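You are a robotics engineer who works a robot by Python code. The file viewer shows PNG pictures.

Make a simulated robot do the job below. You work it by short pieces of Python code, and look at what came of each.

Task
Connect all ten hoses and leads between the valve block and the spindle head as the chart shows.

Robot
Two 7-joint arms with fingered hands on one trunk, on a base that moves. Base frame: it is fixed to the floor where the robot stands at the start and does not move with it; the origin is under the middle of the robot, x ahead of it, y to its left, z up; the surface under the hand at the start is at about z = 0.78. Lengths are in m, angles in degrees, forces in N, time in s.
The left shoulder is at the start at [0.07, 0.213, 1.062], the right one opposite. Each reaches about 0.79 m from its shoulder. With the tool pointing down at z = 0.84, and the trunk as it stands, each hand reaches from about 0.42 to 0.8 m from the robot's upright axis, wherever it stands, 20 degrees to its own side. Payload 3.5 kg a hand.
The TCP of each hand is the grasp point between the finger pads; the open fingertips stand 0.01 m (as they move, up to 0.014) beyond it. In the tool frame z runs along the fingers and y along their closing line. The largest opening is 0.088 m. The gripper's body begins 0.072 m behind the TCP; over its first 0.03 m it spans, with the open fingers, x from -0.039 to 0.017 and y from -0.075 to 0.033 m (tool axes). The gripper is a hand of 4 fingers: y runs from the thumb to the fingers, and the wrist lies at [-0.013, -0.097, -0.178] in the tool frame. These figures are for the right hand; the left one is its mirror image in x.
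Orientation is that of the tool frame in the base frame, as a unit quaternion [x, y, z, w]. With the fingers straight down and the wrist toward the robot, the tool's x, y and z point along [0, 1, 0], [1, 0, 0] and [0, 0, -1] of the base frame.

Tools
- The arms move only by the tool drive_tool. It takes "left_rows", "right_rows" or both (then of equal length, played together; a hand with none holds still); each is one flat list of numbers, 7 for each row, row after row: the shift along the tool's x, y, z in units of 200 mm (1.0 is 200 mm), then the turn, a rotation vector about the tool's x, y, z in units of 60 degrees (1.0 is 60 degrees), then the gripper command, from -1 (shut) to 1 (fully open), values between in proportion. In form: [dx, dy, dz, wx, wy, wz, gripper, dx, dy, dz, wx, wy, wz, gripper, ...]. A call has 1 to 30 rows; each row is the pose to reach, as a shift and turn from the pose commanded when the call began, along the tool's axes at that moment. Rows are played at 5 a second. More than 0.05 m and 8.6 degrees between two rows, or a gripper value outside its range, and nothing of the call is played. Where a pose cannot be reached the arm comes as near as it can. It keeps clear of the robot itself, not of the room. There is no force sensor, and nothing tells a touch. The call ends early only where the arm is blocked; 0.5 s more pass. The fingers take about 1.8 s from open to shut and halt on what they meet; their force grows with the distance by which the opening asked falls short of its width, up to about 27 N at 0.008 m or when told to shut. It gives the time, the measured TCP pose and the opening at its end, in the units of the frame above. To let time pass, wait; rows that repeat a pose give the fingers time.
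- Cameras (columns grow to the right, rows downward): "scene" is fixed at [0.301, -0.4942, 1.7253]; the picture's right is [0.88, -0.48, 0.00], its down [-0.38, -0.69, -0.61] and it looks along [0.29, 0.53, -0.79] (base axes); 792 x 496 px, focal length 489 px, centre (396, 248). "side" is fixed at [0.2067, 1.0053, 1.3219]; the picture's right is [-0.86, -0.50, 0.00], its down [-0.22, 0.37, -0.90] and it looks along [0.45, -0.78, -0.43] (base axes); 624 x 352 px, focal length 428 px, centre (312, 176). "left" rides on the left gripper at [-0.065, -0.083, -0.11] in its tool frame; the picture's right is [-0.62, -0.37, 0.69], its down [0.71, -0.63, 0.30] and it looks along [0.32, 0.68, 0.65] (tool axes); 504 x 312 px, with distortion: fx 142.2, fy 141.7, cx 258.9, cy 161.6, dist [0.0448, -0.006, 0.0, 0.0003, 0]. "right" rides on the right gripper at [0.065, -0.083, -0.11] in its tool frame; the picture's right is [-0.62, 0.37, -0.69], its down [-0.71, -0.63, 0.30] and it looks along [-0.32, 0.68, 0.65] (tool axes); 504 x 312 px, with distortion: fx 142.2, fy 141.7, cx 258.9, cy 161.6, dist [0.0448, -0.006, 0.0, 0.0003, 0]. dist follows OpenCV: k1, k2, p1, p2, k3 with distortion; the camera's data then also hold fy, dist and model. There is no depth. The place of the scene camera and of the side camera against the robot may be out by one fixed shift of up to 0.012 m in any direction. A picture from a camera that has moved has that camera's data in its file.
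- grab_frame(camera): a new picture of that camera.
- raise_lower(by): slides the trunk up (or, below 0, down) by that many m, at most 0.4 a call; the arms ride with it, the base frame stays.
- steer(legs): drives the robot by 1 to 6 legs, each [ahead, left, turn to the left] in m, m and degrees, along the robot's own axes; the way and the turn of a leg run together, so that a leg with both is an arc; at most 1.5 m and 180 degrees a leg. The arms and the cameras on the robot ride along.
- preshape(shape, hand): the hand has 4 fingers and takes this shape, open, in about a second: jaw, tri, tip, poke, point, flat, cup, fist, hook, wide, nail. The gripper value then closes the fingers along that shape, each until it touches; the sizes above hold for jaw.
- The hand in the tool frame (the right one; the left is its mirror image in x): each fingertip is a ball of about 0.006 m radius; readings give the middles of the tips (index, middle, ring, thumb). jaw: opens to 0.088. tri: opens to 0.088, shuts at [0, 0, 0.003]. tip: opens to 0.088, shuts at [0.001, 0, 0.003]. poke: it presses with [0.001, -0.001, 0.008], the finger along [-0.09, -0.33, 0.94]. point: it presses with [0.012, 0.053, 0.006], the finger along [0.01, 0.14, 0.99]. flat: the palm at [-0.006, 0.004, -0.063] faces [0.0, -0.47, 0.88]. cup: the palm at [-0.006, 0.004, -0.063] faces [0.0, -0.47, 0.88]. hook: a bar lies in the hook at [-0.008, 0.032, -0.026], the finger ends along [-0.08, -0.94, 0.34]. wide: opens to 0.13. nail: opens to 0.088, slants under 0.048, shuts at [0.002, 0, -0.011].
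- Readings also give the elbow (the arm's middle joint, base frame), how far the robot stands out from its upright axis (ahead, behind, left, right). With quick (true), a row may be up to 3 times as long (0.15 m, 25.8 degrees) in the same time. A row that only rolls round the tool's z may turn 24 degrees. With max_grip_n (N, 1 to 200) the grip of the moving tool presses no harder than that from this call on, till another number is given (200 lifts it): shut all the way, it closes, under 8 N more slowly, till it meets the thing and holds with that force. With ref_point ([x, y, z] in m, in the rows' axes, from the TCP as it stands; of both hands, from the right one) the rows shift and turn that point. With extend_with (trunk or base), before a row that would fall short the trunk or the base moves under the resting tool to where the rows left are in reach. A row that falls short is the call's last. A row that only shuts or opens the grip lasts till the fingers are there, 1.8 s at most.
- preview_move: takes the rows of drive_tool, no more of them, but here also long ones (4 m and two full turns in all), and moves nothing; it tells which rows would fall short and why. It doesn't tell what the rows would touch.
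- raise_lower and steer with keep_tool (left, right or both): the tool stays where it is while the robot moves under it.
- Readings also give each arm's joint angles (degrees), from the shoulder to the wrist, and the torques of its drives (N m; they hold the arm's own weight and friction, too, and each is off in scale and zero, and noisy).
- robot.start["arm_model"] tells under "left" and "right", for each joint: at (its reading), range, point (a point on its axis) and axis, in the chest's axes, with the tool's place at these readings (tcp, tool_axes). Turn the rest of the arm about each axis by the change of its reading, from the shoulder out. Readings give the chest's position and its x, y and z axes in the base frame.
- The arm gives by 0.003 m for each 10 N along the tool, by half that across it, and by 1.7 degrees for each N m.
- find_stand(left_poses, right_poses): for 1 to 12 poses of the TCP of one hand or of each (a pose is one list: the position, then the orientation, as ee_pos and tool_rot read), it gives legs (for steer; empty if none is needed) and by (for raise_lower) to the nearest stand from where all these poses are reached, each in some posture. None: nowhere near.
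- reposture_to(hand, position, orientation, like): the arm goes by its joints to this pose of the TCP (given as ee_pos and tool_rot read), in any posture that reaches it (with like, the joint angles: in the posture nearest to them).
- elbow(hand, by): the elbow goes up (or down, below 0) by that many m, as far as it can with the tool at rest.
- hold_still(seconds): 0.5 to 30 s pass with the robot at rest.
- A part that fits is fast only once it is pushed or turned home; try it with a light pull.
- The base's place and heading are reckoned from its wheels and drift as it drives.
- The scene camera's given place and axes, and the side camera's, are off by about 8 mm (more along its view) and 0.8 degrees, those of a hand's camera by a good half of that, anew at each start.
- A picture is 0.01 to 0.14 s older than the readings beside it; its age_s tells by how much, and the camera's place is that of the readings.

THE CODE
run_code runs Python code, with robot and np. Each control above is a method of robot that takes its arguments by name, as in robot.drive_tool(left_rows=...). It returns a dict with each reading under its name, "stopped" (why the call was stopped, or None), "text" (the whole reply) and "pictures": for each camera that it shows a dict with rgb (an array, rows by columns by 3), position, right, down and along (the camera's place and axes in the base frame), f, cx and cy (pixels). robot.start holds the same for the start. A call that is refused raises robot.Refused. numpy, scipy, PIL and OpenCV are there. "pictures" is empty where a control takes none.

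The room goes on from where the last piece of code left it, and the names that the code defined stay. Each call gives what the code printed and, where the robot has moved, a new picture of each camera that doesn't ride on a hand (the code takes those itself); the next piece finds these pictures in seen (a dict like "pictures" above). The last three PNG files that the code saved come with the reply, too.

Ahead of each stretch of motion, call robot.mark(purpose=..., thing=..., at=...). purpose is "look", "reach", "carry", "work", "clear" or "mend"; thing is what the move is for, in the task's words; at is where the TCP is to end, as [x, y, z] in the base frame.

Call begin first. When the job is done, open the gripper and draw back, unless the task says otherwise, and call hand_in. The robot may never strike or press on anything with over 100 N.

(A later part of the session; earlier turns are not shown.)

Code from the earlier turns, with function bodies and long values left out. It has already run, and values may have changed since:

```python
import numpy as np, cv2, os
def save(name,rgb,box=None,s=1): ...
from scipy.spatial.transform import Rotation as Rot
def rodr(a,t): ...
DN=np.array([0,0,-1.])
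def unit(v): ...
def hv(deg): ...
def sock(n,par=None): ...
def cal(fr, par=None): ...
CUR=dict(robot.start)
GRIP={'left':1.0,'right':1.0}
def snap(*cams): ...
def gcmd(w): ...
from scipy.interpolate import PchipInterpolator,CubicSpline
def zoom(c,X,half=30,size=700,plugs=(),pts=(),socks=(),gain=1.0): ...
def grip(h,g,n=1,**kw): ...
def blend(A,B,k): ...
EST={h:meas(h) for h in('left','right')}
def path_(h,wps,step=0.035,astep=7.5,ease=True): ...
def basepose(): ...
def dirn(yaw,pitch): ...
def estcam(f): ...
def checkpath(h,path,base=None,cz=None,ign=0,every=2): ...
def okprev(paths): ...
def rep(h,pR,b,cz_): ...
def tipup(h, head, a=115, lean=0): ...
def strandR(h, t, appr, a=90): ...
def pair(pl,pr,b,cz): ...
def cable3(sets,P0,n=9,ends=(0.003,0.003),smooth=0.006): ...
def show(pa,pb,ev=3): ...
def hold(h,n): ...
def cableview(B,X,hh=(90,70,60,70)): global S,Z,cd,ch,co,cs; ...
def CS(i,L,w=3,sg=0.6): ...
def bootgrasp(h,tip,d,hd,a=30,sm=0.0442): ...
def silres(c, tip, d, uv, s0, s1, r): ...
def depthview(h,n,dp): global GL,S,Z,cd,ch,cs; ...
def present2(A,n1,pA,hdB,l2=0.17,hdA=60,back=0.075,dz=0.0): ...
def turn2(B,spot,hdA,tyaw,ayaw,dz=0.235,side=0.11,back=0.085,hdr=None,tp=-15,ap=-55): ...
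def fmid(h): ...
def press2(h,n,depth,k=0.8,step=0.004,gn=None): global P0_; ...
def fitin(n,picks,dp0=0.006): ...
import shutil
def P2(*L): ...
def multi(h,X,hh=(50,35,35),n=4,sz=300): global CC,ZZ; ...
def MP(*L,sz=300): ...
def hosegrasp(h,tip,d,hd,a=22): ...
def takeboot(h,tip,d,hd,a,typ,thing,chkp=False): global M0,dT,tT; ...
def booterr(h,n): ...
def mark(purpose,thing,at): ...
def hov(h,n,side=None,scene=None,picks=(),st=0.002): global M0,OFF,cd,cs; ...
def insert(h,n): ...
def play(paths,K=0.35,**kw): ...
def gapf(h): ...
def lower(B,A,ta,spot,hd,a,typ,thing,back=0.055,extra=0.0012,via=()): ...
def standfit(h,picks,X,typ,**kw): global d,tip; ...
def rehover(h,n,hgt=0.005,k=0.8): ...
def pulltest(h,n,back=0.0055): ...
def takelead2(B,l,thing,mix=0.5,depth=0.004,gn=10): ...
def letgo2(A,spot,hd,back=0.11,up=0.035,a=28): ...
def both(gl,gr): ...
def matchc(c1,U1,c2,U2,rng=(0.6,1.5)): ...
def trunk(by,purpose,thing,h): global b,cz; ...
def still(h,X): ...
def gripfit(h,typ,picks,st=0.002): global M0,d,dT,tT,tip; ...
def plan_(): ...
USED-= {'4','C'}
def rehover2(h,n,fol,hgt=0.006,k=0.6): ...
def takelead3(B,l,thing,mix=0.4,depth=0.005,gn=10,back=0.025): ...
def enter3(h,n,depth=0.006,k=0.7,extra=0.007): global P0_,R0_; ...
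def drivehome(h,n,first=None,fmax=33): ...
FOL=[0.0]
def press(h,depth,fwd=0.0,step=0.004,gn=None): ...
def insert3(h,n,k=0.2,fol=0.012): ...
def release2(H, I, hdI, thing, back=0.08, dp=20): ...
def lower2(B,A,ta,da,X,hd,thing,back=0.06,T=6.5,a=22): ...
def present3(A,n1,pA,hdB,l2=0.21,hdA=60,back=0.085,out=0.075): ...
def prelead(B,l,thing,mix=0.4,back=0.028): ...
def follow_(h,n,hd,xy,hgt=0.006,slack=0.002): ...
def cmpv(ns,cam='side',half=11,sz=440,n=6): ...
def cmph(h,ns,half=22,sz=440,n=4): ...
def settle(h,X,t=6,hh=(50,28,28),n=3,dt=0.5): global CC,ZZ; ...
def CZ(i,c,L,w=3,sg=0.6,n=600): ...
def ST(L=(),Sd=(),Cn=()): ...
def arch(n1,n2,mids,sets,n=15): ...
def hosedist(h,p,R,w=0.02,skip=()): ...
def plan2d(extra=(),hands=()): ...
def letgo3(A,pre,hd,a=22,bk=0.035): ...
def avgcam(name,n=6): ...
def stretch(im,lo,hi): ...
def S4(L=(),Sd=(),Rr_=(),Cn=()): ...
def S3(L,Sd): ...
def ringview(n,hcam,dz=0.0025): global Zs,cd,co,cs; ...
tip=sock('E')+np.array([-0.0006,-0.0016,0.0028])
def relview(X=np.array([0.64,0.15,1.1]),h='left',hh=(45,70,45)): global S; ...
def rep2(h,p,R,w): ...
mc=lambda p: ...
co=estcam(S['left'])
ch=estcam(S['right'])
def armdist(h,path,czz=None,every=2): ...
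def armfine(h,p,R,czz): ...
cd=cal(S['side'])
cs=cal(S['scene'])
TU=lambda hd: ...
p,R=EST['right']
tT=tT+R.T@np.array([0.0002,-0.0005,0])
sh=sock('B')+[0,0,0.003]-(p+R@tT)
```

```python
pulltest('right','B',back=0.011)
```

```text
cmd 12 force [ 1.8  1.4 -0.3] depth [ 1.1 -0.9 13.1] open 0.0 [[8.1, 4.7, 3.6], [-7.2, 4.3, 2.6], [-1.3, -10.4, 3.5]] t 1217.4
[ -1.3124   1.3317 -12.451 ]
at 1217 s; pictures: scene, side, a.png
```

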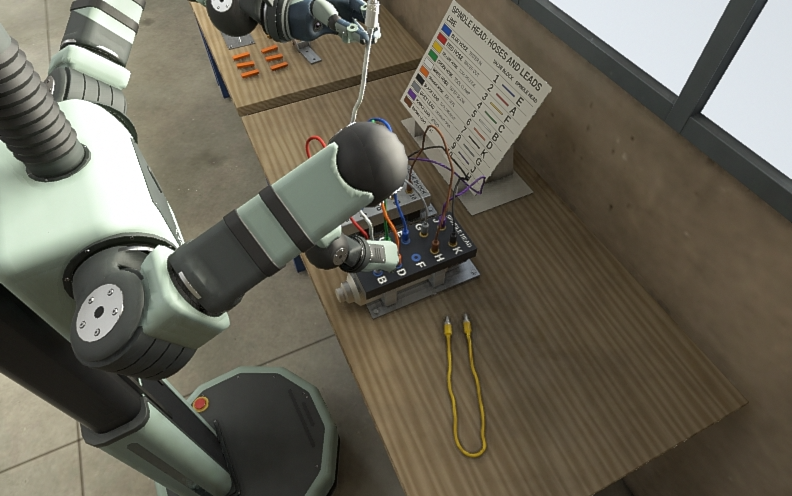

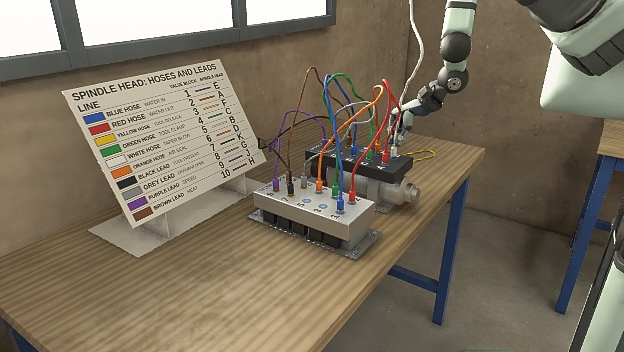

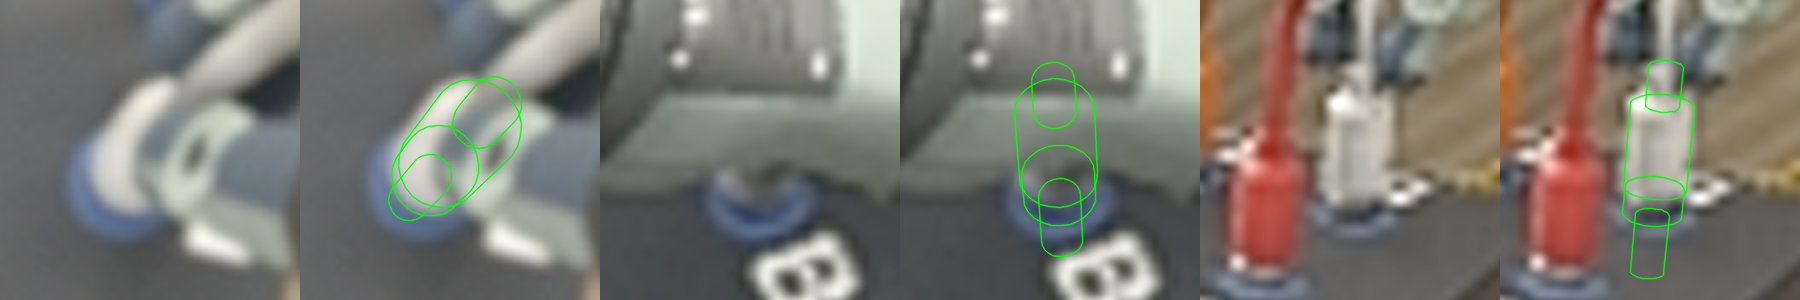

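```python
USED.add('B'); b,cz=basepose()
g0=GRIP['right']; GRIP['right']=gcmd(0.024)
P,X,pre=present3('left','B',sock('B')+[0.13,0.025,0.472],70,l2=0.185); print(X,pre,okprev(P)); print(armdist('right',P['right'],every=1))
print([x[0].round(3).tolist() for x in P['right']])
GRIP['right']=g0
```

```text
right rows 16 min margin 0 ikerr 0.057 closest 0.010 ('idx1', 'D', 0)
left rows 11 min margin 12 ikerr 0.000 closest 0.270 ('ringA', 'chart', 10)
0 [0.559 0.046 1.395] [0.541 0.01  0.943] d 0.454 L m12 e0.000 R m17 e0.000 gap 0.164 th/fa2
5 [0.597 0.047 1.388] [ 0.524 -0.049  1.037] d 0.372 L m18 e0.000 R m0 e0.013 gap 0.215 th1/j5
10 [0.673 0.048 1.368] [ 0.545 -0.046  1.18 ] d 0.246 L m28 e0.000 R m0 e0.056 gap 0.152 wrist/cam
15 [0.673 0.048 1.368] [ 0.579 -0.025  1.216] d 0.193 L m28 e0.000 R m0 e0.038 gap 0.151 flange/th1
[[0.47, 0.06, 1.08], [0.45, 0.01, 1.1], [0.44, -0.01, 1.15], [0.44, -0.03, 1.21], [0.44, -0.04, 1.26], [0.45, -0.05, 1.31], [0.45, -0.06, 1.33], [0.45, -0.05, 1.32]]
right hand would fall short: row 6, 7, 8, 9, 10, 11, 12, 13, 14, 15, 16 (row 6: joint 4 at its end (1 is at the shoulder); short by 0.015 m and 2.0 degrees; the last pose is in reach with the trunk moved by -0.1 m; with extend_with the robot looks for a place from which the rows are in reach)
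left fingertips at the last pose, as now bent (base frame): [[0.681, 0.045, 1.376], [0.679, 0.044, 1.361], [0.643, 0.091, 1.349], [0.668, 0.038, 1.367]]
right fingertips at the last pose, as now bent (base frame): [[0.587, -0.026, 1.223], [0.582, -0.027, 1.209], [0.541, -0.061, 1.206], [0.573, -0.018, 1.217]]
[0.6321 0.04   1.1883] [ 0.5794 -0.0247  1.2165] False
[(0.017, 'orange', 'idx1', 0), (0.048, 'red', 'th', 0), (0.055, 'green', 'idx', 0)]
[[0.541, 0.01, 0.943], [0.533, -0.011, 0.948], [0.524, -0.037, 0.958], [0.52, -0.05, 0.979], [0.521, -0.05, 1.008], [0.524, -0.049, 1.037], [0.527, -0.049, 1.066], [0.53, -0.048, 1.094], [0.534, -0.048, 1.123], [0.539, -0.047, 1.152], [0.545, -0.046, 1.18], [0.552, -0.044, 1.196], [0.559, -0.04, 1.206], [0.568, -0.033, 1.213], [0.576, -0.028, 1.216], [0.579, -0.025, 1.216]]
at 1217 s; pictures: scene, side
```

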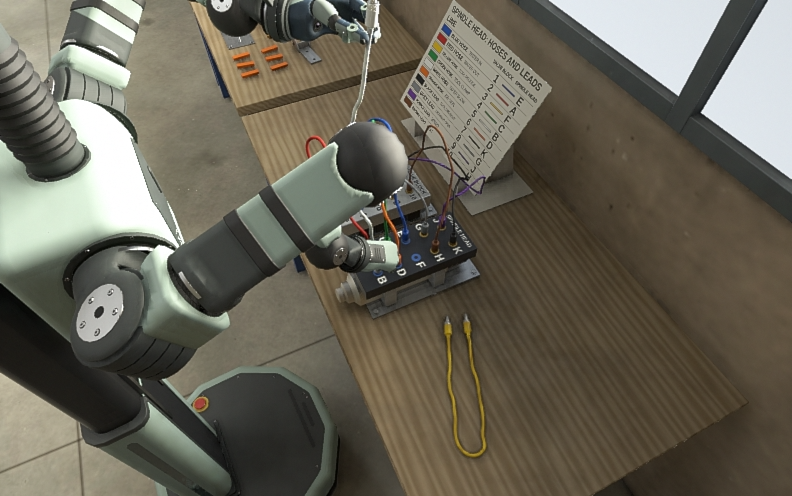

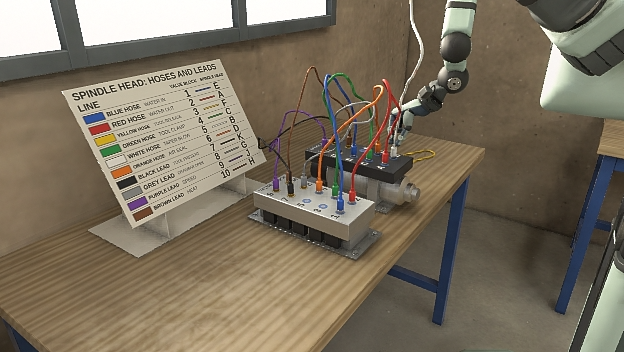

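```python
import io,contextlib
def quiet(f,*a,**k):
    with contextlib.redirect_stdout(io.StringIO()): return f(*a,**k)
g0=GRIP['right']; GRIP['right']=gcmd(0.024)
P,X,pre=quiet(present3,'left','B',sock('B')+[0.19,0.01,0.447],70,l2=0.185); Rg=P['right'][-1][1]; gg=P['right'][-1][2]; pr,Rr=EST['right']; print(X,pre,Rg[:,2])
Rm=lambda k:blend((pr,Rr),(pr,Rg),k)[1]
pb=path_('right',[(pr-0.03*hv(70)+[0,0,0.006],Rr,None),(np.array([0.535,-0.06,0.972]),Rr,None),(np.array([0.59,-0.085,1.05]),Rm(0.3),None),(np.array([0.615,-0.065,1.15]),Rm(0.8),gg),(pre,Rg,gg)],step=0.03,astep=7)
P={'left':hold('left',2)+P['left'][3:],'right':pb}; checkpath('right',pb); print(armdist('right',pb,every=1)); show(P['left'],P['right'],3); print(okprev(P))
GRIP['right']=g0
```

```text
[0.6721 0.0297 1.1689] [ 0.6185 -0.0326  1.2027] [ 0.6307  0.7326 -0.2559]
right rows 15 min margin 5 ikerr 0.000 closest 0.009 ('idx', 'B', 0)
[(0.017, 'orange', 'idx1', 0), (0.048, 'red', 'th', 0), (0.055, 'green', 'idx', 0)]
0 [0.559 0.046 1.395] [0.54  0.01  0.942] d 0.454 L m12 e0.000 R m17 e0.000 gap 0.164 th/fa3
3 [0.578 0.045 1.392] [ 0.535 -0.061  0.974] d 0.434 L m15 e0.000 R m8 e0.000 gap 0.210 th/fa1
6 [0.648 0.04  1.377] [ 0.584 -0.084  1.039] d 0.366 L m28 e0.000 R m9 e0.000 gap 0.218 th1/cam
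9 [0.716 0.034 1.352] [ 0.607 -0.078  1.105] d 0.292 L m38 e0.000 R m8 e0.000 gap 0.185 flange/cam
12 [0.733 0.033 1.343] [ 0.617 -0.053  1.175] d 0.222 L m41 e0.000 R m4 e0.000 gap 0.158 wrist/cam
14 [0.733 0.033 1.343] [ 0.619 -0.033  1.203] d 0.193 L m41 e0.000 R m4 e0.000 gap 0.137 flange/th1
True
at 1217 s; pictures: scene, side
```

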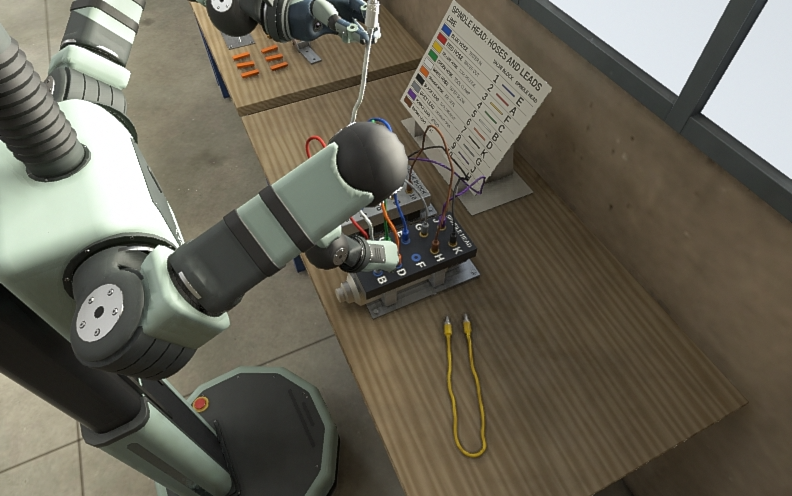

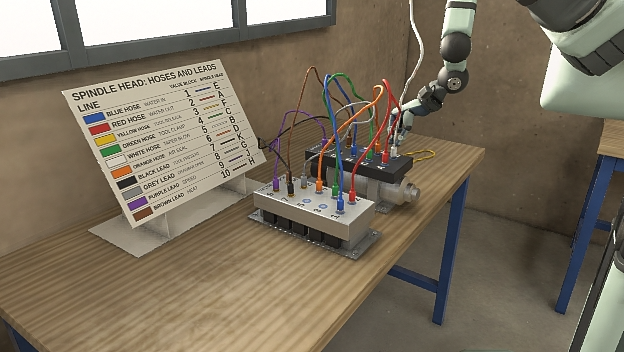

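```python
mark('reach','white hose',pre); grip('right',gcmd(0.024)); play(P); cableview('right',X,hh=(130,90,90,80))
```

```text
right open 0.0226 tips [[0.0077, 0.018, 0.0028], [-0.0001, -0.0179, 0.0028]] t 1218.4
left at [0.7335 0.0346 1.3438] err mm [0.1 1.7 0.3] deg [-0.1  0.1  0.1] open 0.0 q [117  28  76 102  21  44  33] t 1222.6
right at [ 0.6175 -0.0301  1.203 ] err mm [-1.   2.5  0.3] deg [-0.1  0.2  0.1] open 0.0428 q [147  29  37 140  36  49  85] t 1222.6
at 1223 s; pictures: scene, side, a.png
```

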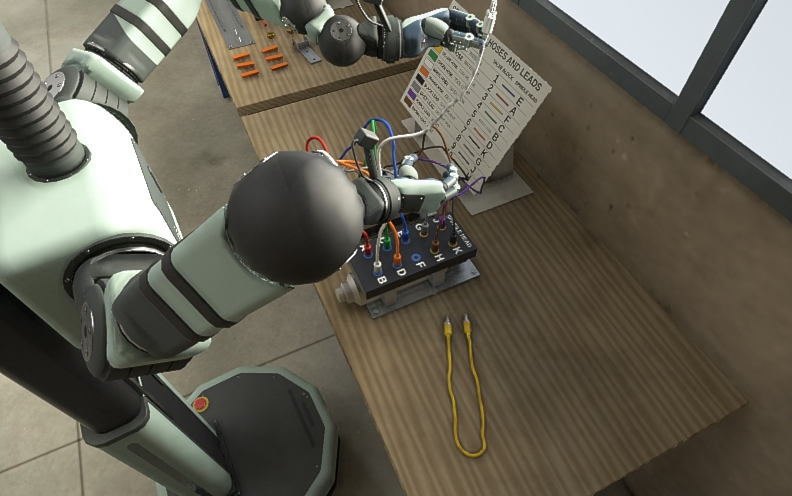

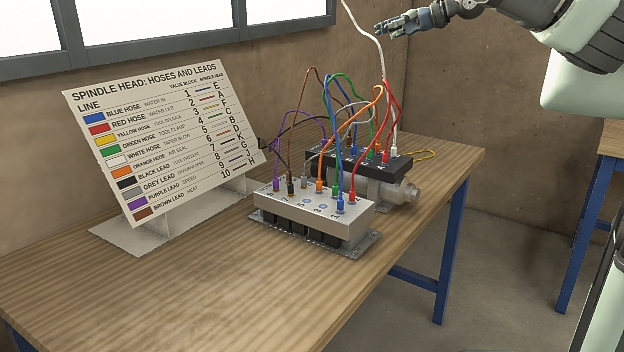

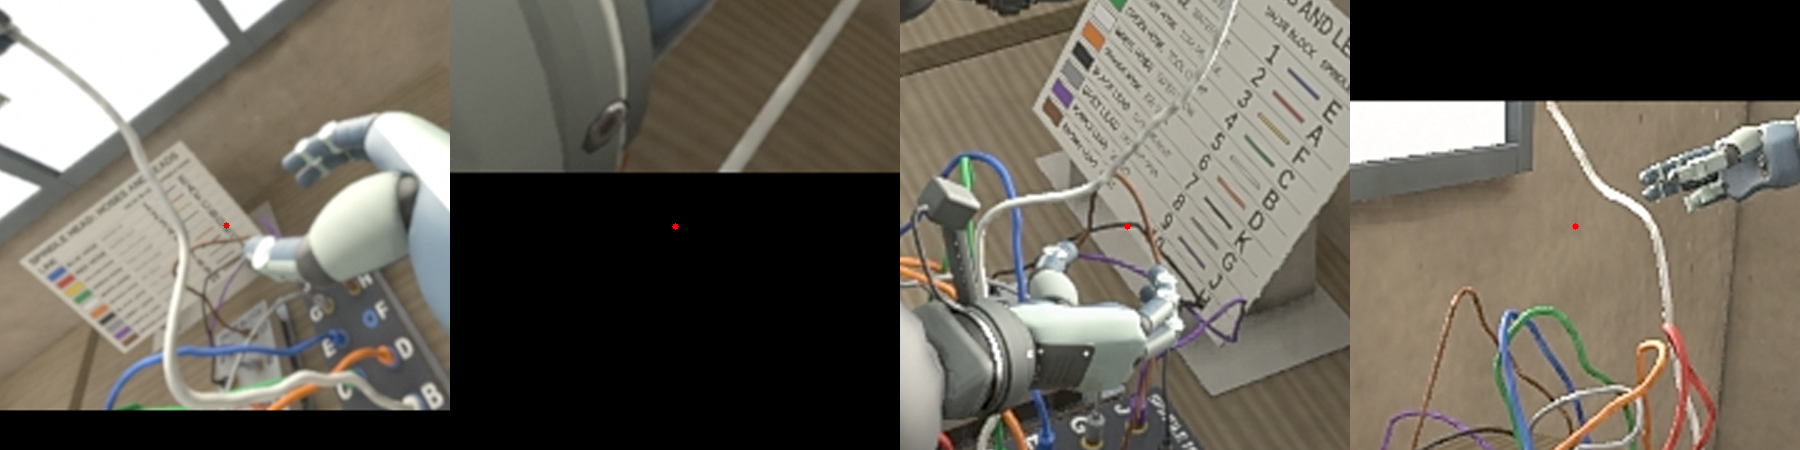

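```python
setsW=[CS(0,[(30,45),(70,75),(110,110),(135,145),(158,185),(178,225),(184,255),(177,300),(170,350),(175,385),(210,401),(260,398),(310,382),(345,376),(378,397)],w=0,sg=1.0),
 CS(1,[(845,10),(805,65),(770,115),(735,162)],w=7,sg=1.2),
 CS(2,[(1232,10),(1215,50),(1190,92),(1160,128),(1130,160),(1100,183),(1060,196),(1020,202),(992,215),(981,245),(982,285)],w=0,sg=0.8),
 CS(3,[(1552,106),(1572,140),(1592,175),(1612,193),(1640,210),(1655,235),(1663,280),(1669,318),(1688,390),(1696,440)],w=0,sg=0.7)]
C,sl,at=cable3(setsW,[sock('B')+[0,0,0.04],[0.55,0.04,1.05],[0.58,0.06,1.15],[0.66,0.06,1.22],EST['left'][0]-[0,0,0.02]],n=17,ends=(0.002,0.005),smooth=0.009); p,R=EST['right']; print(sl[-1])
for l in (-0.13,-0.15,-0.165,-0.18,-0.2): X_,t_,e_=at(l); print(l,X_.round(4),t_.round(2),'tool',(R.T@(X_-p)*1000).round(1),(R.T@t_).round(2),'sd',(R.T@e_*1000).round(1))
print(C[::20].round(3)); save('a.png',np.hstack([zoom(c,X,k,450,gain=1.4,pts=C[::8])[0] for c,k in zip((ch,co,cs,cd),(130,90,90,80))]))
```

```text
cable res [-0.2 -0.   0.1  0.6  0.9  0.8 -0.4 -0.2 -0.1  0.5  0.6  0.5  0.  -0.3  0.2  0.1  0.6  0.3  0.6 -0.1 -0.1 -0.6 -1.4 -1.5 -0.7  0.4  0.3 -0.4 -1.3 -1.  -0.8 -1.7 -0.2
  0.1 -0.1 -0.1  0.   0.2 -0.2 -0. ]
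0.48432587824426376
-0.13 [0.6642 0.0339 1.2185] [ 0.72 -0.17  0.67] tool [ 32.5 -16.8  73. ] [0.88 0.44 0.15] sd [ 0.3 -0.3 -1.1]
-0.15 [0.6488 0.0385 1.207 ] [ 0.83 -0.3   0.47] tool [ 16.3 -27.6  69.6] [0.73 0.66 0.18] sd [ 0.5 -0.1 -1.4]
-0.165 [0.6357 0.044  1.2012] [ 0.87 -0.41  0.29] tool [  6.3 -39.   66.9] [0.57 0.8  0.17] sd [ 0.5 -0.  -1.4]
-0.18 [0.6225 0.0508 1.1978] [ 0.86 -0.49  0.17] tool [ -1.4 -51.9  64.5] [0.45 0.88 0.14] sd [ 0.5 -0.  -1.6]
-0.2 [0.6057 0.0608 1.1939] [ 0.82 -0.49  0.29] tool [-10.9 -69.2  62.2] [0.56 0.82 0.09] sd [ 0.5 -0.2 -1.6]
[[0.543 0.023 0.937]
 [0.546 0.023 0.972]
 [0.552 0.023 1.007]
 [0.562 0.024 1.041]
 [0.571 0.032 1.072]
 [0.572 0.049 1.102]
 [0.575 0.061 1.132]
 [0.579 0.07  1.163]
 [0.594 0.067 1.188]
 [0.62  0.052 1.197]
 [0.646 0.039 1.206]
 [0.67  0.033 1.224]
 [0.69  0.028 1.247]
 [0.708 0.023 1.271]
 [0.725 0.024 1.296]]
at 1223 s; pictures: a.png
```

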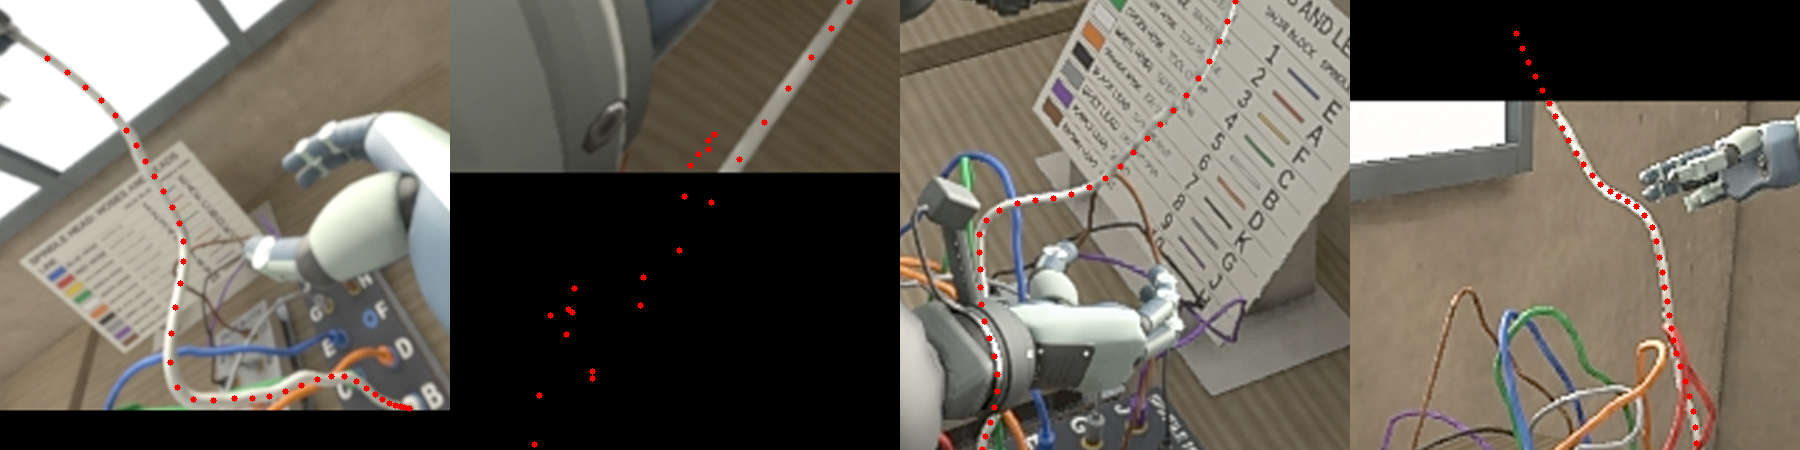

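```python
sets0=setsW; prelead('right',-0.157,'white hose',mix=0.3)
```

```text
L m41 e0.000 R m25 e0.000 gap 0.072 th2/cam
right at [0.628  0.0213 1.2115] err mm [-0.5  0.5 -1.1] deg [-0.   0.4 -0. ] open 0.0427 q [148  27  48 123  37   5 104] t 1224.4
at 1224 s; pictures: scene, side, a.png
```

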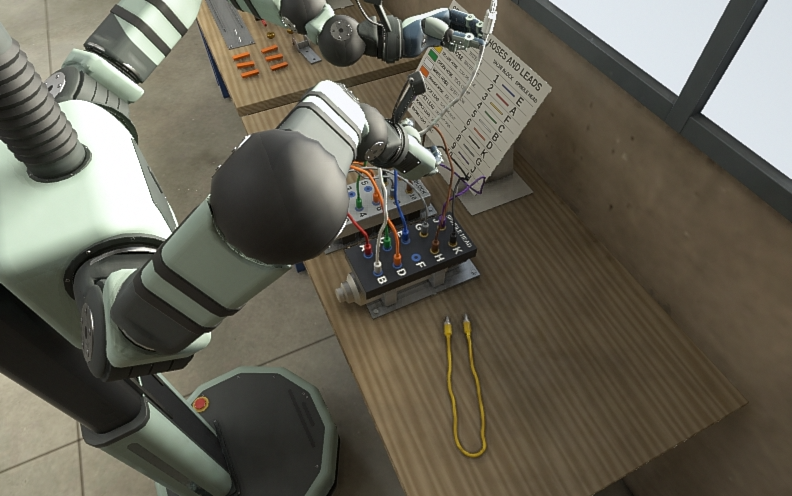

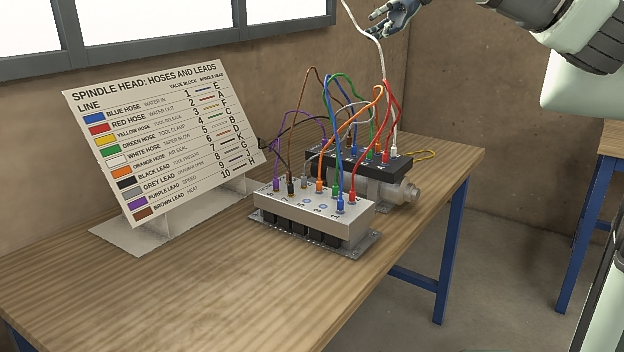

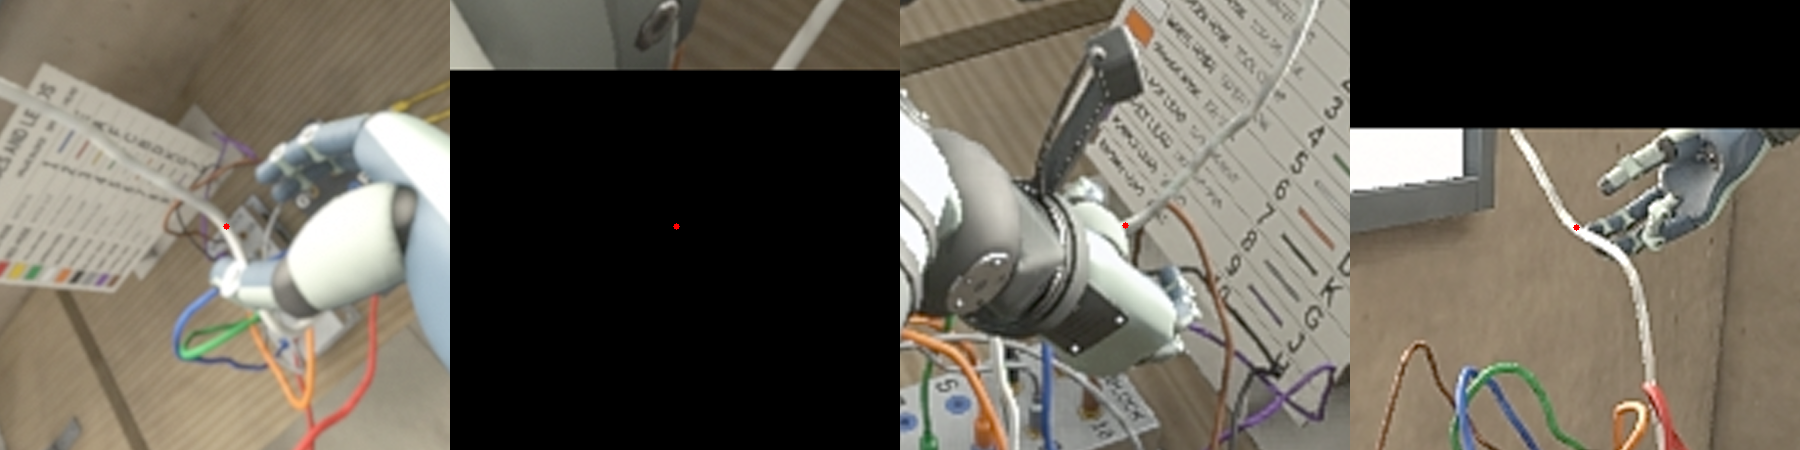

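```python
sets=sets0+[CS(0,[(20,98),(70,126),(120,156),(170,186),(205,206),(228,226),(241,252)],w=0,sg=0.8)]
C,sl,at=cable3(sets,[sock('B')+[0,0,0.04],[0.55,0.04,1.05],[0.58,0.06,1.15],[0.66,0.06,1.22],EST['left'][0]-[0,0,0.02]],n=17,ends=(0.002,0.005),smooth=0.009); p,R=EST['right']
X_,t_,e_=at(-0.157); print(sl[-1],'tool',(R.T@(X_-p)*1000).round(1),(R.T@t_).round(2),'sd',(R.T@e_*1000).round(1))
if np.abs(R.T@(X_-p))[1]<0.006: takelead3('right',-0.157,'white hose',mix=0.8)
```

```text
cable res [-0.3  0.2 -1.4 -1.5 -0.9  0.3 -0.1 -0.  -0.2  0.5  0.5  0.5  0.  -0.3  0.2 -0.8 -0.1 -0.3 -0.1  0.1 -0.6 -2.3 -3.1 -2.8 -0.8  0.6  0.2 -0.3 -1.4 -0.9 -0.5 -1.2 -0.2
  0.2 -0.1 -0.1 -0.   0.2 -0.2 -0.   1.   2.2  2.2  2.2  0.9 -0.9  0.1]
0.4835586474747954 tool [-0.3 -0.1 25.7] [0.97 0.25 0.08] sd [ 0.2 -0.5 -1.2]
L m41 e0.000 R m26 e0.000 gap 0.068 th2/cam
right at [0.6434 0.041  1.2024] err mm [ 0.6 -1.6 -0.3] deg [-0.1 -0.2 -0.1] open 0.0262 q [145  23  49 118  36   3 105] t 1226.3
right open 0.0 tips [[0.0087, 0.005, 0.0038], [0.0004, -0.0111, 0.0035]] t 1228.0
15.6 [[0.0087, 0.005, 0.0038], [-0.0069, 0.0039, 0.0036], [-0.0207, -0.0058, -0.0484], [0.0004, -0.0111, 0.0035]]
at 1228 s; pictures: scene, side, a.png
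```

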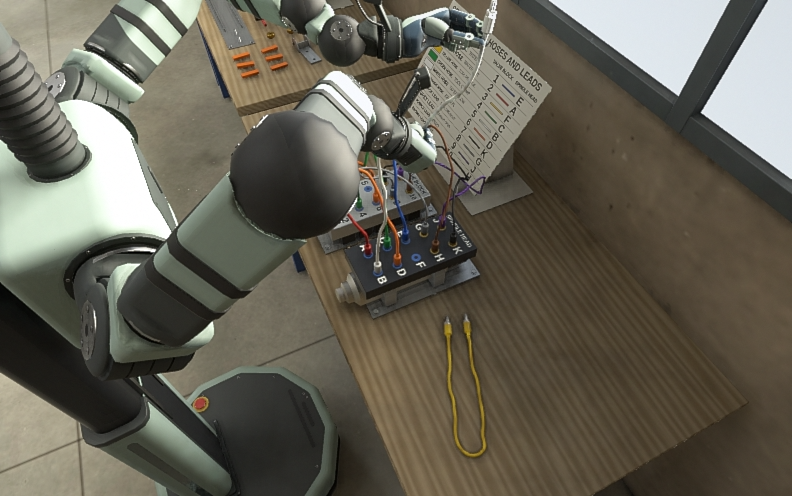

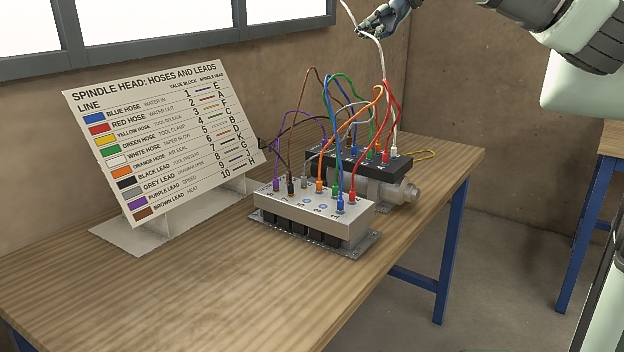

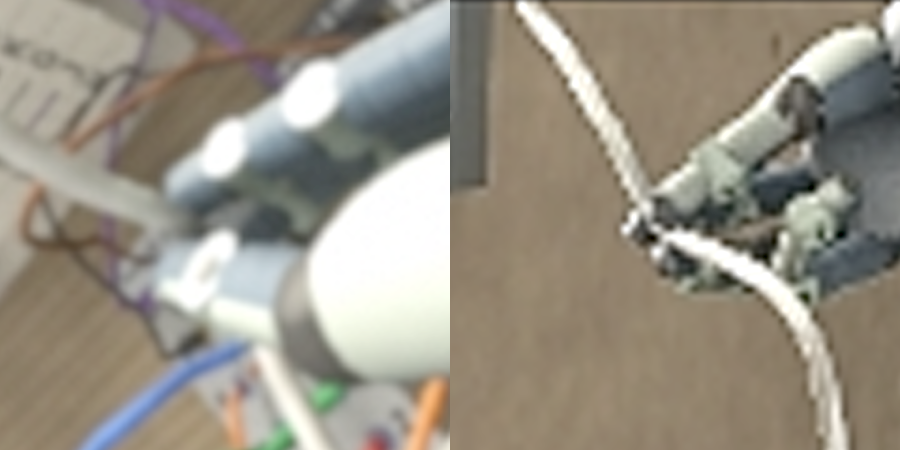

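```python
boW=sock('B')+[0,0,0.04]; pr,Rr=EST['right']; pl,Rl=EST['left']; print(Rr[:,0].round(2),Rr[:,2].round(2),Rl[:,2].round(2))
for hd in (-85,-95,-105,-115,-125):
    pE=bootgrasp('left',sock('5')-[0,0,0.017],DN,hd,22,0.0492); print(hd,rep('left',pE,b,cz),rep2('left',*pE,0.012)[:2],hosedist('left',*pE,0.012)[:3])
def holdR(h,ty,tp,be):
    t=dirn(ty,tp); ap=rodr(t,np.radians(be))@unit(DN-(DN@t)*t); return strandR(h,t,ap)
for be in (-25,-10,0,15):
  for tp in (-15,0):
    RH=holdR('right',112,tp,be)
    for pH in (np.array([0.69,0.175,1.115]),np.array([0.69,0.18,1.05])):
        print(be,tp,RH[:,2].round(2),pH[2],'%.3f'%np.linalg.norm(pH-boW),hosedist('right',pH,RH,0.005)[:3],pair(bootgrasp('left',sock('5')+[0,0,pH[2]-1.05],DN,-105,22,0.0492),(pH,RH),b,cz)[0])
```

```text
[ 0.79 -0.28  0.55] [ 0.52  0.78 -0.35] [ 0.5  -0.87 -0.03]
-85 m43 -0.002 idx2/7 [(0.007, 'idx1', '7'), (0.02, 'idx2', '7')] [(0.012, 'blue', 'cam'), (0.024, 'grey', 'cam'), (0.029, 'orange', 'cam')]
-95 m47 -0.007 idx2/7 [(0.007, 'idx1', '7'), (0.018, 'idx2', '7')] [(0.017, 'blue', 'cam'), (0.035, 'orange', 'idx'), (0.038, 'grey', 'idx1')]
-105 m52 -0.005 idx2/7 [(0.009, 'idx1', '7'), (0.019, 'idx2', '7')] [(0.024, 'blue', 'cam'), (0.032, 'orange', 'idx'), (0.033, 'grey', 'idx1')]
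-115 m58 0.002 idx2/7 [(0.013, 'idx1', '7'), (0.016, 'ringA', '7')] [(0.029, 'grey', 'idx1'), (0.03, 'orange', 'idx'), (0.032, 'blue', 'cam')]
-125 m65 0.004 ringA/7 [(0.01, 'ringA', '7'), (0.017, 'idx1', '7')] [(0.025, 'grey', 'idx2'), (0.029, 'orange', 'idx'), (0.042, 'blue', 'cam')]
-25 -15 [ 0.48 -0.06 -0.88] 1.115 0.277 [(0.0, 'blue', 'th1'), (0.009, 'green', 'th3'), (0.019, 'red', 'cam')] L m44 e0.000 R m19 e0.000 gap 0.053 cam/cam
-25 -15 [ 0.48 -0.06 -0.88] 1.05 0.243 [(-0.008, 'blue', 'palm3'), (-0.008, 'green', 'palm2'), (0.003, 'red', 'cam')] L m50 e0.000 R m19 e0.000 gap 0.049 cam/cam
-25 0 [ 0.39  0.16 -0.91] 1.115 0.277 [(0.0, 'blue', 'th1'), (0.016, 'green', 'th3'), (0.035, 'red', 'cam')] L m44 e0.000 R m25 e0.000 gap 0.074 cam/cam
-25 0 [ 0.39  0.16 -0.91] 1.05 0.243 [(-0.013, 'blue', 'palm1'), (-0.012, 'green', 'palm2'), (-0.002, 'red', 'cam')] L m50 e0.000 R m24 e0.000 gap 0.070 cam/cam
-10 -15 [ 0.26 -0.17 -0.95] 1.115 0.277 [(-0.0, 'blue', 'th1'), (0.019, 'green', 'th2'), (0.047, 'brown', 'mid')] L m44 e0.000 R m11 e0.000 gap 0.059 cam/cam
-10 -15 [ 0.26 -0.17 -0.95] 1.05 0.243 [(-0.012, 'blue', 'palm1'), (-0.011, 'green', 'palm2'), (0.024, 'brown', 'ringA')] L m50 e0.000 R m11 e0.000 gap 0.056 cam/cam
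-10 0 [ 0.16  0.07 -0.98] 1.115 0.277 [(0.001, 'blue', 'th1'), (0.024, 'green', 'th2'), (0.047, 'brown', 'mid')] L m44 e0.000 R m19 e0.000 gap 0.089 cam/cam
-10 0 [ 0.16  0.07 -0.98] 1.05 0.243 [(-0.005, 'blue', 'palm1'), (0.003, 'green', 'palm2'), (0.019, 'brown', 'ringA')] L m50 e0.000 R m19 e0.000 gap 0.086 cam/cam
0 -15 [ 0.1  -0.24 -0.97] 1.115 0.277 [(0.002, 'blue', 'th1'), (0.024, 'green', 'th2'), (0.047, 'brown', 'mid')] L m44 e0.000 R m4 e0.000 gap 0.067 cam/cam
0 -15 [ 0.1  -0.24 -0.97] 1.05 0.243 [(-0.002, 'blue', 'th3'), (0.002, 'green', 'palm2'), (0.018, 'brown', 'ringA')] L m50 e0.000 R m4 e0.000 gap 0.065 cam/cam
0 0 [-0.  0. -1.] 1.115 0.277 [(0.003, 'blue', 'th1'), (0.03, 'green', 'th2'), (0.046, 'brown', 'mid')] L m44 e0.000 R m14 e0.000 gap 0.101 cam/cam
0 0 [-0.  0. -1.] 1.05 0.243 [(-0.008, 'blue', 'th3'), (0.012, 'brown', 'ringA'), (0.016, 'green', 'palm2')] L m50 e0.000 R m13 e0.000 gap 0.098 cam/cam
15 -15 [-0.15 -0.33 -0.93] 1.115 0.277 [(0.007, 'blue', 'th1'), (0.033, 'green', 'th1'), (0.045, 'brown', 'idx1')] L m44 e0.000 R m0 e0.101 gap 0.085 cam/cam
15 -15 [-0.15 -0.33 -0.93] 1.05 0.243 [(-0.002, 'blue', 'th3'), (0.009, 'brown', 'ringA'), (0.015, 'green', 'th3')] L m50 e0.000 R m0 e0.111 gap 0.083 cam/cam
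15 0 [-0.24 -0.1  -0.97] 1.115 0.277 [(0.009, 'blue', 'th1'), (0.036, 'green', 'th1'), (0.043, 'brown', 'ringA')] L m44 e0.000 R m0 e0.001 gap 0.103 knI/idx
15 0 [-0.24 -0.1  -0.97] 1.05 0.243 [(0.0, 'blue', 'th3'), (0.004, 'brown', 'ringA'), (0.028, 'green', 'th3')] L m50 e0.000 R m0 e0.005 gap 0.099 knI/idx
at 1228 s; pictures: none, as the robot has not moved
```

```python
RH=holdR('right',116,-10,-8); pH=np.array([0.697,0.185,1.115]); end=pH+0.125*hv(105)+[0,0,-0.015]
Rm=lambda k:blend((pr,Rr),(pr,RH),k)[1]; print(np.degrees(Rot.from_matrix(RH@Rr.T).magnitude()))
N=22; u=np.linspace(0,1,N+1)[1:]; u=0.5-0.5*np.cos(np.pi*(0.12+0.76*u)); u=(u-(0.5-0.5*np.cos(np.pi*0.12)))/(np.cos(np.pi*0.12)); 
fR=PchipInterpolator([0,0.35,0.7,1],[pr,[0.675,0.085,1.195],[0.693,0.15,1.17],pH]); v0=pl-pr; r0=np.linalg.norm(v0); az0=np.degrees(np.arctan2(v0[1],v0[0])); el0=np.degrees(np.arcsin(v0[2]/r0)); print(r0,az0,el0)
RE=tipup('left',-78,92); PR=[];PLf=[]
for k in u:
    q=fR(k); Rk=Rm(k); PR.append((q,Rk,GRIP['right'])); az=np.interp(k,[0,0.5,1],[az0,45,105]); el=np.interp(k,[0,0.5,1],[el0,32,-7]); rr=np.interp(k,[0,0.5,1],[r0,0.15,0.126])
    PLf.append((q+rr*dirn(az,el),blend((pl,Rl),(pl,RE),k)[1],GRIP['left']))
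P={'left':PLf,'right':PR}; show(PLf,PR,2); print([ (round(float(np.degrees(np.arctan2(x[1][1,0],x[1][0,0])))),round(float(np.degrees(np.arcsin(x[1][2,0]))))) for x in PR[::3]])
print(max(np.linalg.norm(x[0]-boW) for x in PR),armdist('right',PR),armdist('left',PLf),okprev(P))
```

```text
133.62956335969352
0.1677410191241978 -5.36690776341272 57.22296439164402
0 [0.739 0.04  1.341] [0.646 0.044 1.202] d 0.167 L m42 e0.000 R m28 e0.000 gap 0.071 th2/cam
2 [0.752 0.057 1.333] [0.653 0.051 1.202] d 0.165 L m44 e0.000 R m31 e0.000 gap 0.079 cam/cam
4 [0.766 0.084 1.321] [0.661 0.061 1.2  ] d 0.162 L m46 e0.000 R m32 e0.000 gap 0.079 cam/cam
6 [0.776 0.117 1.306] [0.669 0.074 1.197] d 0.158 L m47 e0.000 R m32 e0.000 gap 0.085 cam/cam
8 [0.779 0.157 1.288] [0.677 0.09  1.194] d 0.154 L m48 e0.000 R m34 e0.000 gap 0.095 cam/cam
10 [0.774 0.203 1.267] [0.685 0.113 1.187] d 0.150 L m49 e0.000 R m30 e0.000 gap 0.106 th/idx2
12 [0.759 0.25  1.235] [0.69  0.136 1.178] d 0.144 L m49 e0.000 R m24 e0.000 gap 0.102 th/idx1
14 [0.735 0.282 1.202] [0.694 0.154 1.167] d 0.139 L m48 e0.000 R m20 e0.000 gap 0.102 th/idx1
16 [0.709 0.3   1.167] [0.695 0.167 1.152] d 0.134 L m47 e0.000 R m17 e0.000 gap 0.103 th/idx1
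18 [0.687 0.306 1.135] [0.697 0.176 1.135] d 0.130 L m47 e0.000 R m15 e0.000 gap 0.099 idx/idx1
20 [0.67  0.307 1.109] [0.697 0.183 1.121] d 0.127 L m47 e0.000 R m13 e0.000 gap 0.093 idx/idx1
21 [0.665 0.306 1.1  ] [0.697 0.185 1.115] d 0.126 L m45 e0.000 R m13 e0.000 gap 0.091 idx/idx1
[(-16, 35), (1, 40), (26, 42), (54, 37), (78, 25), (95, 11), (108, -1), (116, -10)]
0.3052224671606329 [(0.007, 'blue', 'th1', 21), (0.025, 'green', 'th2', 21), (0.043, 'brown', 'mid', 21)] [(0.068, 'blue', 'th', 21), (0.074, 'green', 'th', 21), (0.118, 'orange', 'th', 21)] True
at 1228 s; pictures: scene, side
```

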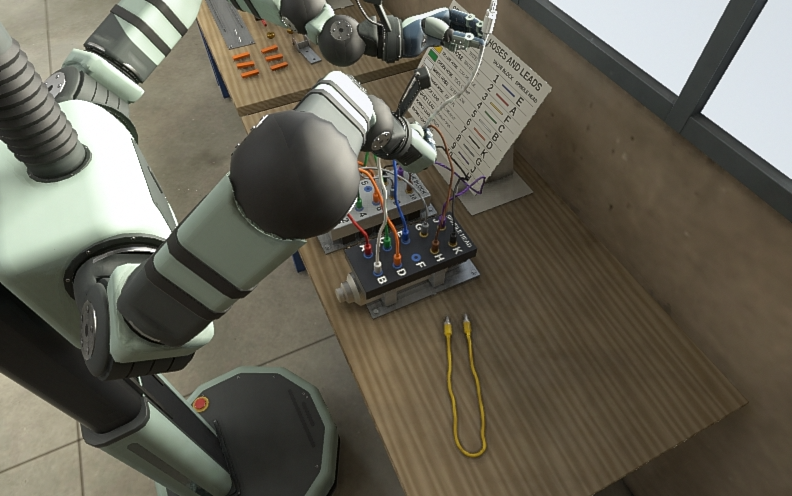

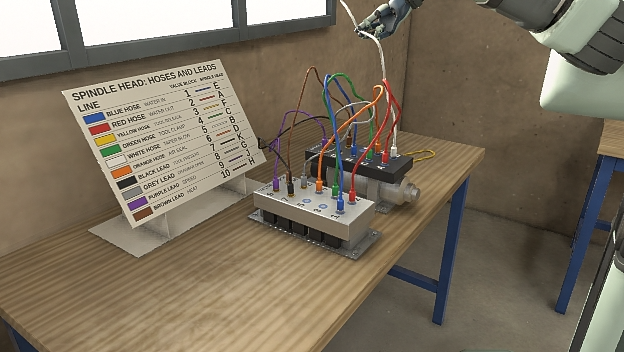

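```python
N=25; u=np.linspace(0,1,N+1)[1:]; u=0.5-0.5*np.cos(np.pi*(0.12+0.76*u)); u=(u-(0.5-0.5*np.cos(np.pi*0.12)))/(np.cos(np.pi*0.12))
fR=PchipInterpolator([0,0.35,0.7,1],[pr,[0.672,0.083,1.187],[0.691,0.146,1.158],pH]); PR=[];PLf=[]
for k in u:
    q=fR(k); PR.append((q,Rm(k),GRIP['right'])); az=np.interp(k,[0,0.5,1],[az0,45,105]); el=np.interp(k,[0,0.5,1],[el0,34,-7]); rr=np.interp(k,[0,0.5,1],[r0,0.15,0.126])
    PLf.append((q+rr*dirn(az,el),blend((pl,Rl),(pl,RE),k)[1],GRIP['left']))
P={'left':PLf,'right':PR}; print(max(np.linalg.norm(x[0]-boW) for x in PR),armdist('right',PR))
if checkpath('left',PLf)>0.005 and okprev(P):
    mark('carry','white hose',pH); play(P); print(gapf('right'),gapf('left'),CUR['right_fingertips'],CUR['left_fingertips'])
    S=snap(); X=np.array([0.67,0.22,1.08]); save('a.png',np.hstack([zoom(cal(S['side']),X,90,600,gain=1.3)[0],zoom(cal(S['scene']),X,90,600,gain=1.3)[0],zoom(estcam(S['right']),X,110,600,gain=1.3)[0]]))
```

```text
0.29328265703571016 [(0.007, 'blue', 'th1', 24), (0.025, 'green', 'th2', 24), (0.043, 'brown', 'mid', 24)]
left rows 25 min margin 43 ikerr 0.000 closest 0.121 ('ringA', 'chart', 14)
left at [0.6665 0.3056 1.1003] err mm [ 1.9 -0.2  0.7] deg [-0. -0. -0.] open 0.0 q [ 91  69  49  98 -37 -14  -6] t 1234.4
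right at [0.6969 0.1856 1.1154] err mm [-0.1  0.6  0.4] deg [-0.1 -0.  -0.3] open 0.0 q [130 -18  44  77  34  -3 -16] t 1234.4
13.6 12.8 [[0.0087, 0.0014, 0.0034], [-0.0045, 0.0034, 0.0035], [-0.0211, -0.0042, -0.0551], [0.0015, -0.0112, 0.0045]] [[-0.0075, 0.0073, 0.0038], [0.0072, 0.0038, 0.0034], [0.0205, -0.0041, -0.0541], [0.0014, -0.0072, 0.0042]]
at 1234 s; pictures: scene, side, a.png
```

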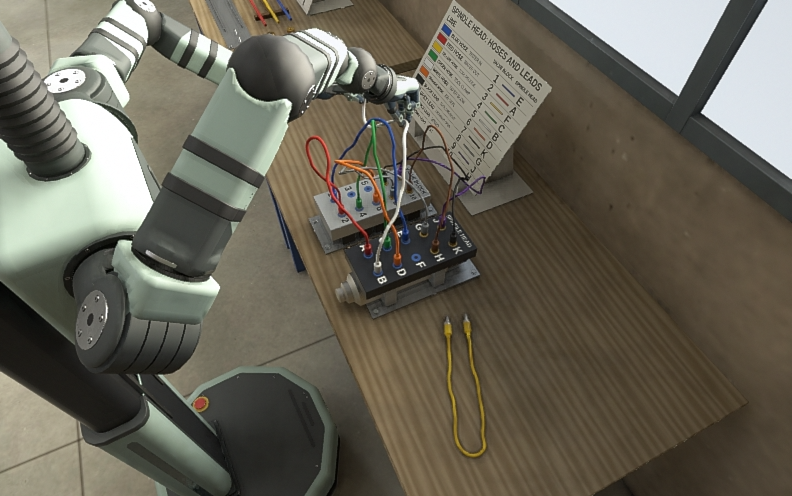

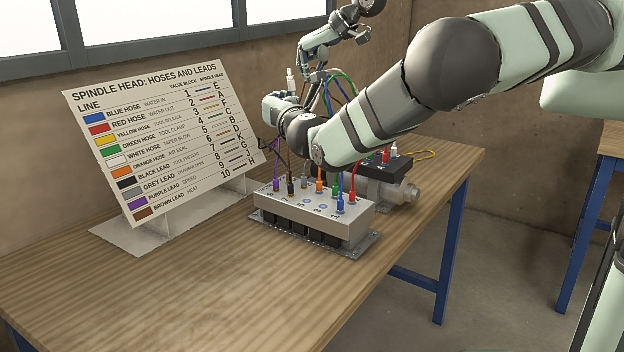

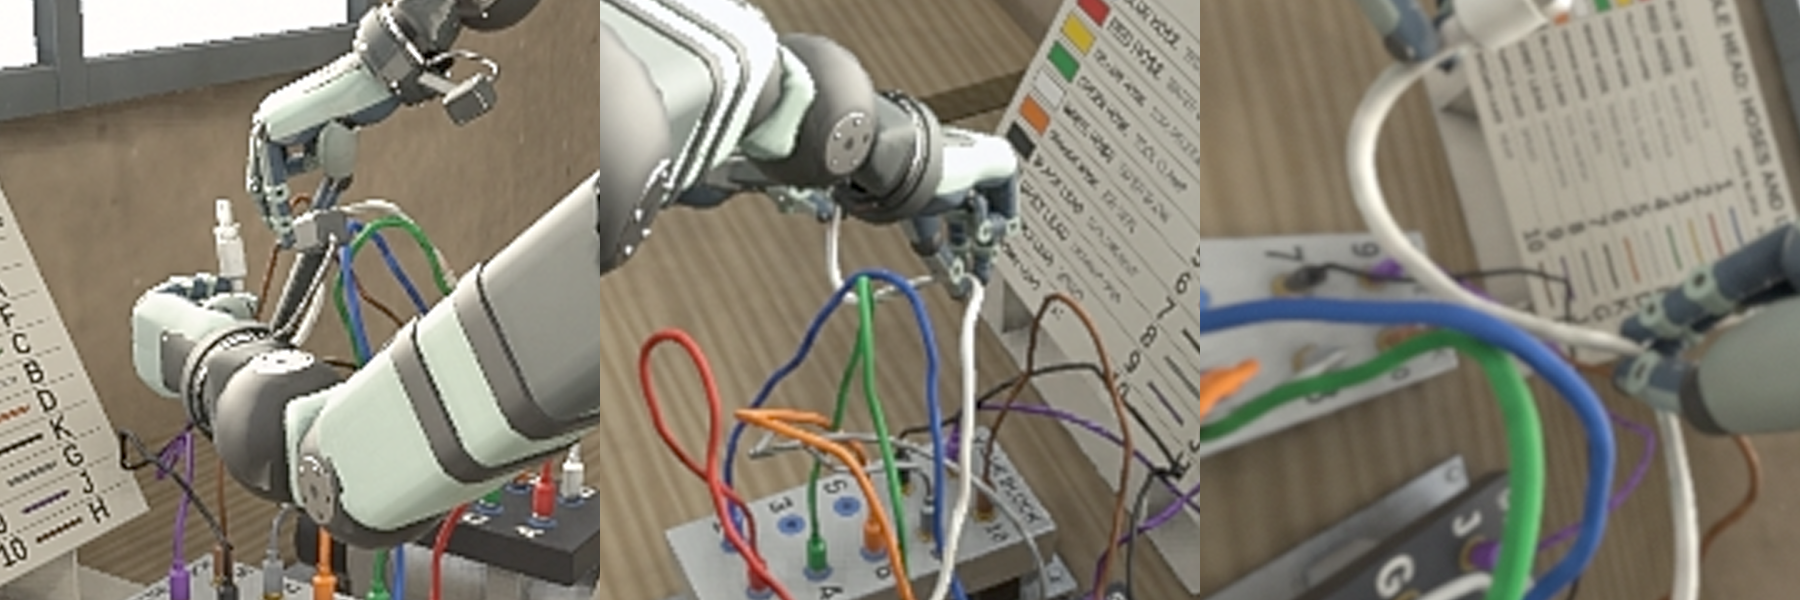

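```python
pre=np.array([0.675,0.385,0.99]); pa=letgo3('left',pre,-105,bk=0.04)
print(armdist('left',pa)); show(pa,[(*EST['right'],0)],4)
if checkpath('left',pa)>0.005 and okprev({'left':pa}):
    mark('reach','white hose plug',pre); grip('left',gcmd(0.03)); play({'left':pa}); print(gapf('right'))
    S=snap(); X=np.array([0.66,0.26,0.99]); save('a.png',np.hstack([zoom(cal(S['side']),X,70,450,gain=1.3)[0],zoom(cal(S['scene']),X,60,450,gain=1.3)[0],zoom(estcam(S['left']),X,110,450,gain=1.3)[0],zoom(estcam(S['right']),X,110,450,gain=1.3)[0]]))
```

```text
[(0.072, 'blue', 'th', 0), (0.082, 'green', 'th', 0), (0.119, 'orange', 'th', 0)]
0 [0.663 0.316 1.101] [0.697 0.185 1.115] d 0.136 L m45 e0.000 R m13 e0.000 gap 0.100 idx/idx2
4 [0.659 0.375 1.077] [0.697 0.185 1.115] d 0.197 L m56 e0.000 R m13 e0.000 gap 0.157 idx/idx1
8 [0.665 0.385 1.026] [0.697 0.185 1.115] d 0.221 L m60 e0.000 R m13 e0.000 gap 0.176 cam/cam
12 [0.675 0.385 0.99 ] [0.697 0.185 1.115] d 0.237 L m57 e0.000 R m13 e0.000 gap 0.151 cam/cam
left rows 13 min margin 47 ikerr 0.000 closest 0.104 ('idx', '7', 12)
left open 0.0319 tips [[-0.0065, 0.0217, 0.0029], [0.0001, -0.0228, 0.0022]] t 1235.5
left at [0.6771 0.3846 0.9902] err mm [ 2.1 -0.4  0.2] deg [-0.2 -0.1  0. ] open 0.032 q [117  52  26  84   4 -22 -50] t 1238.5
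12.8
at 1240 s; pictures: scene, side, a.png
```

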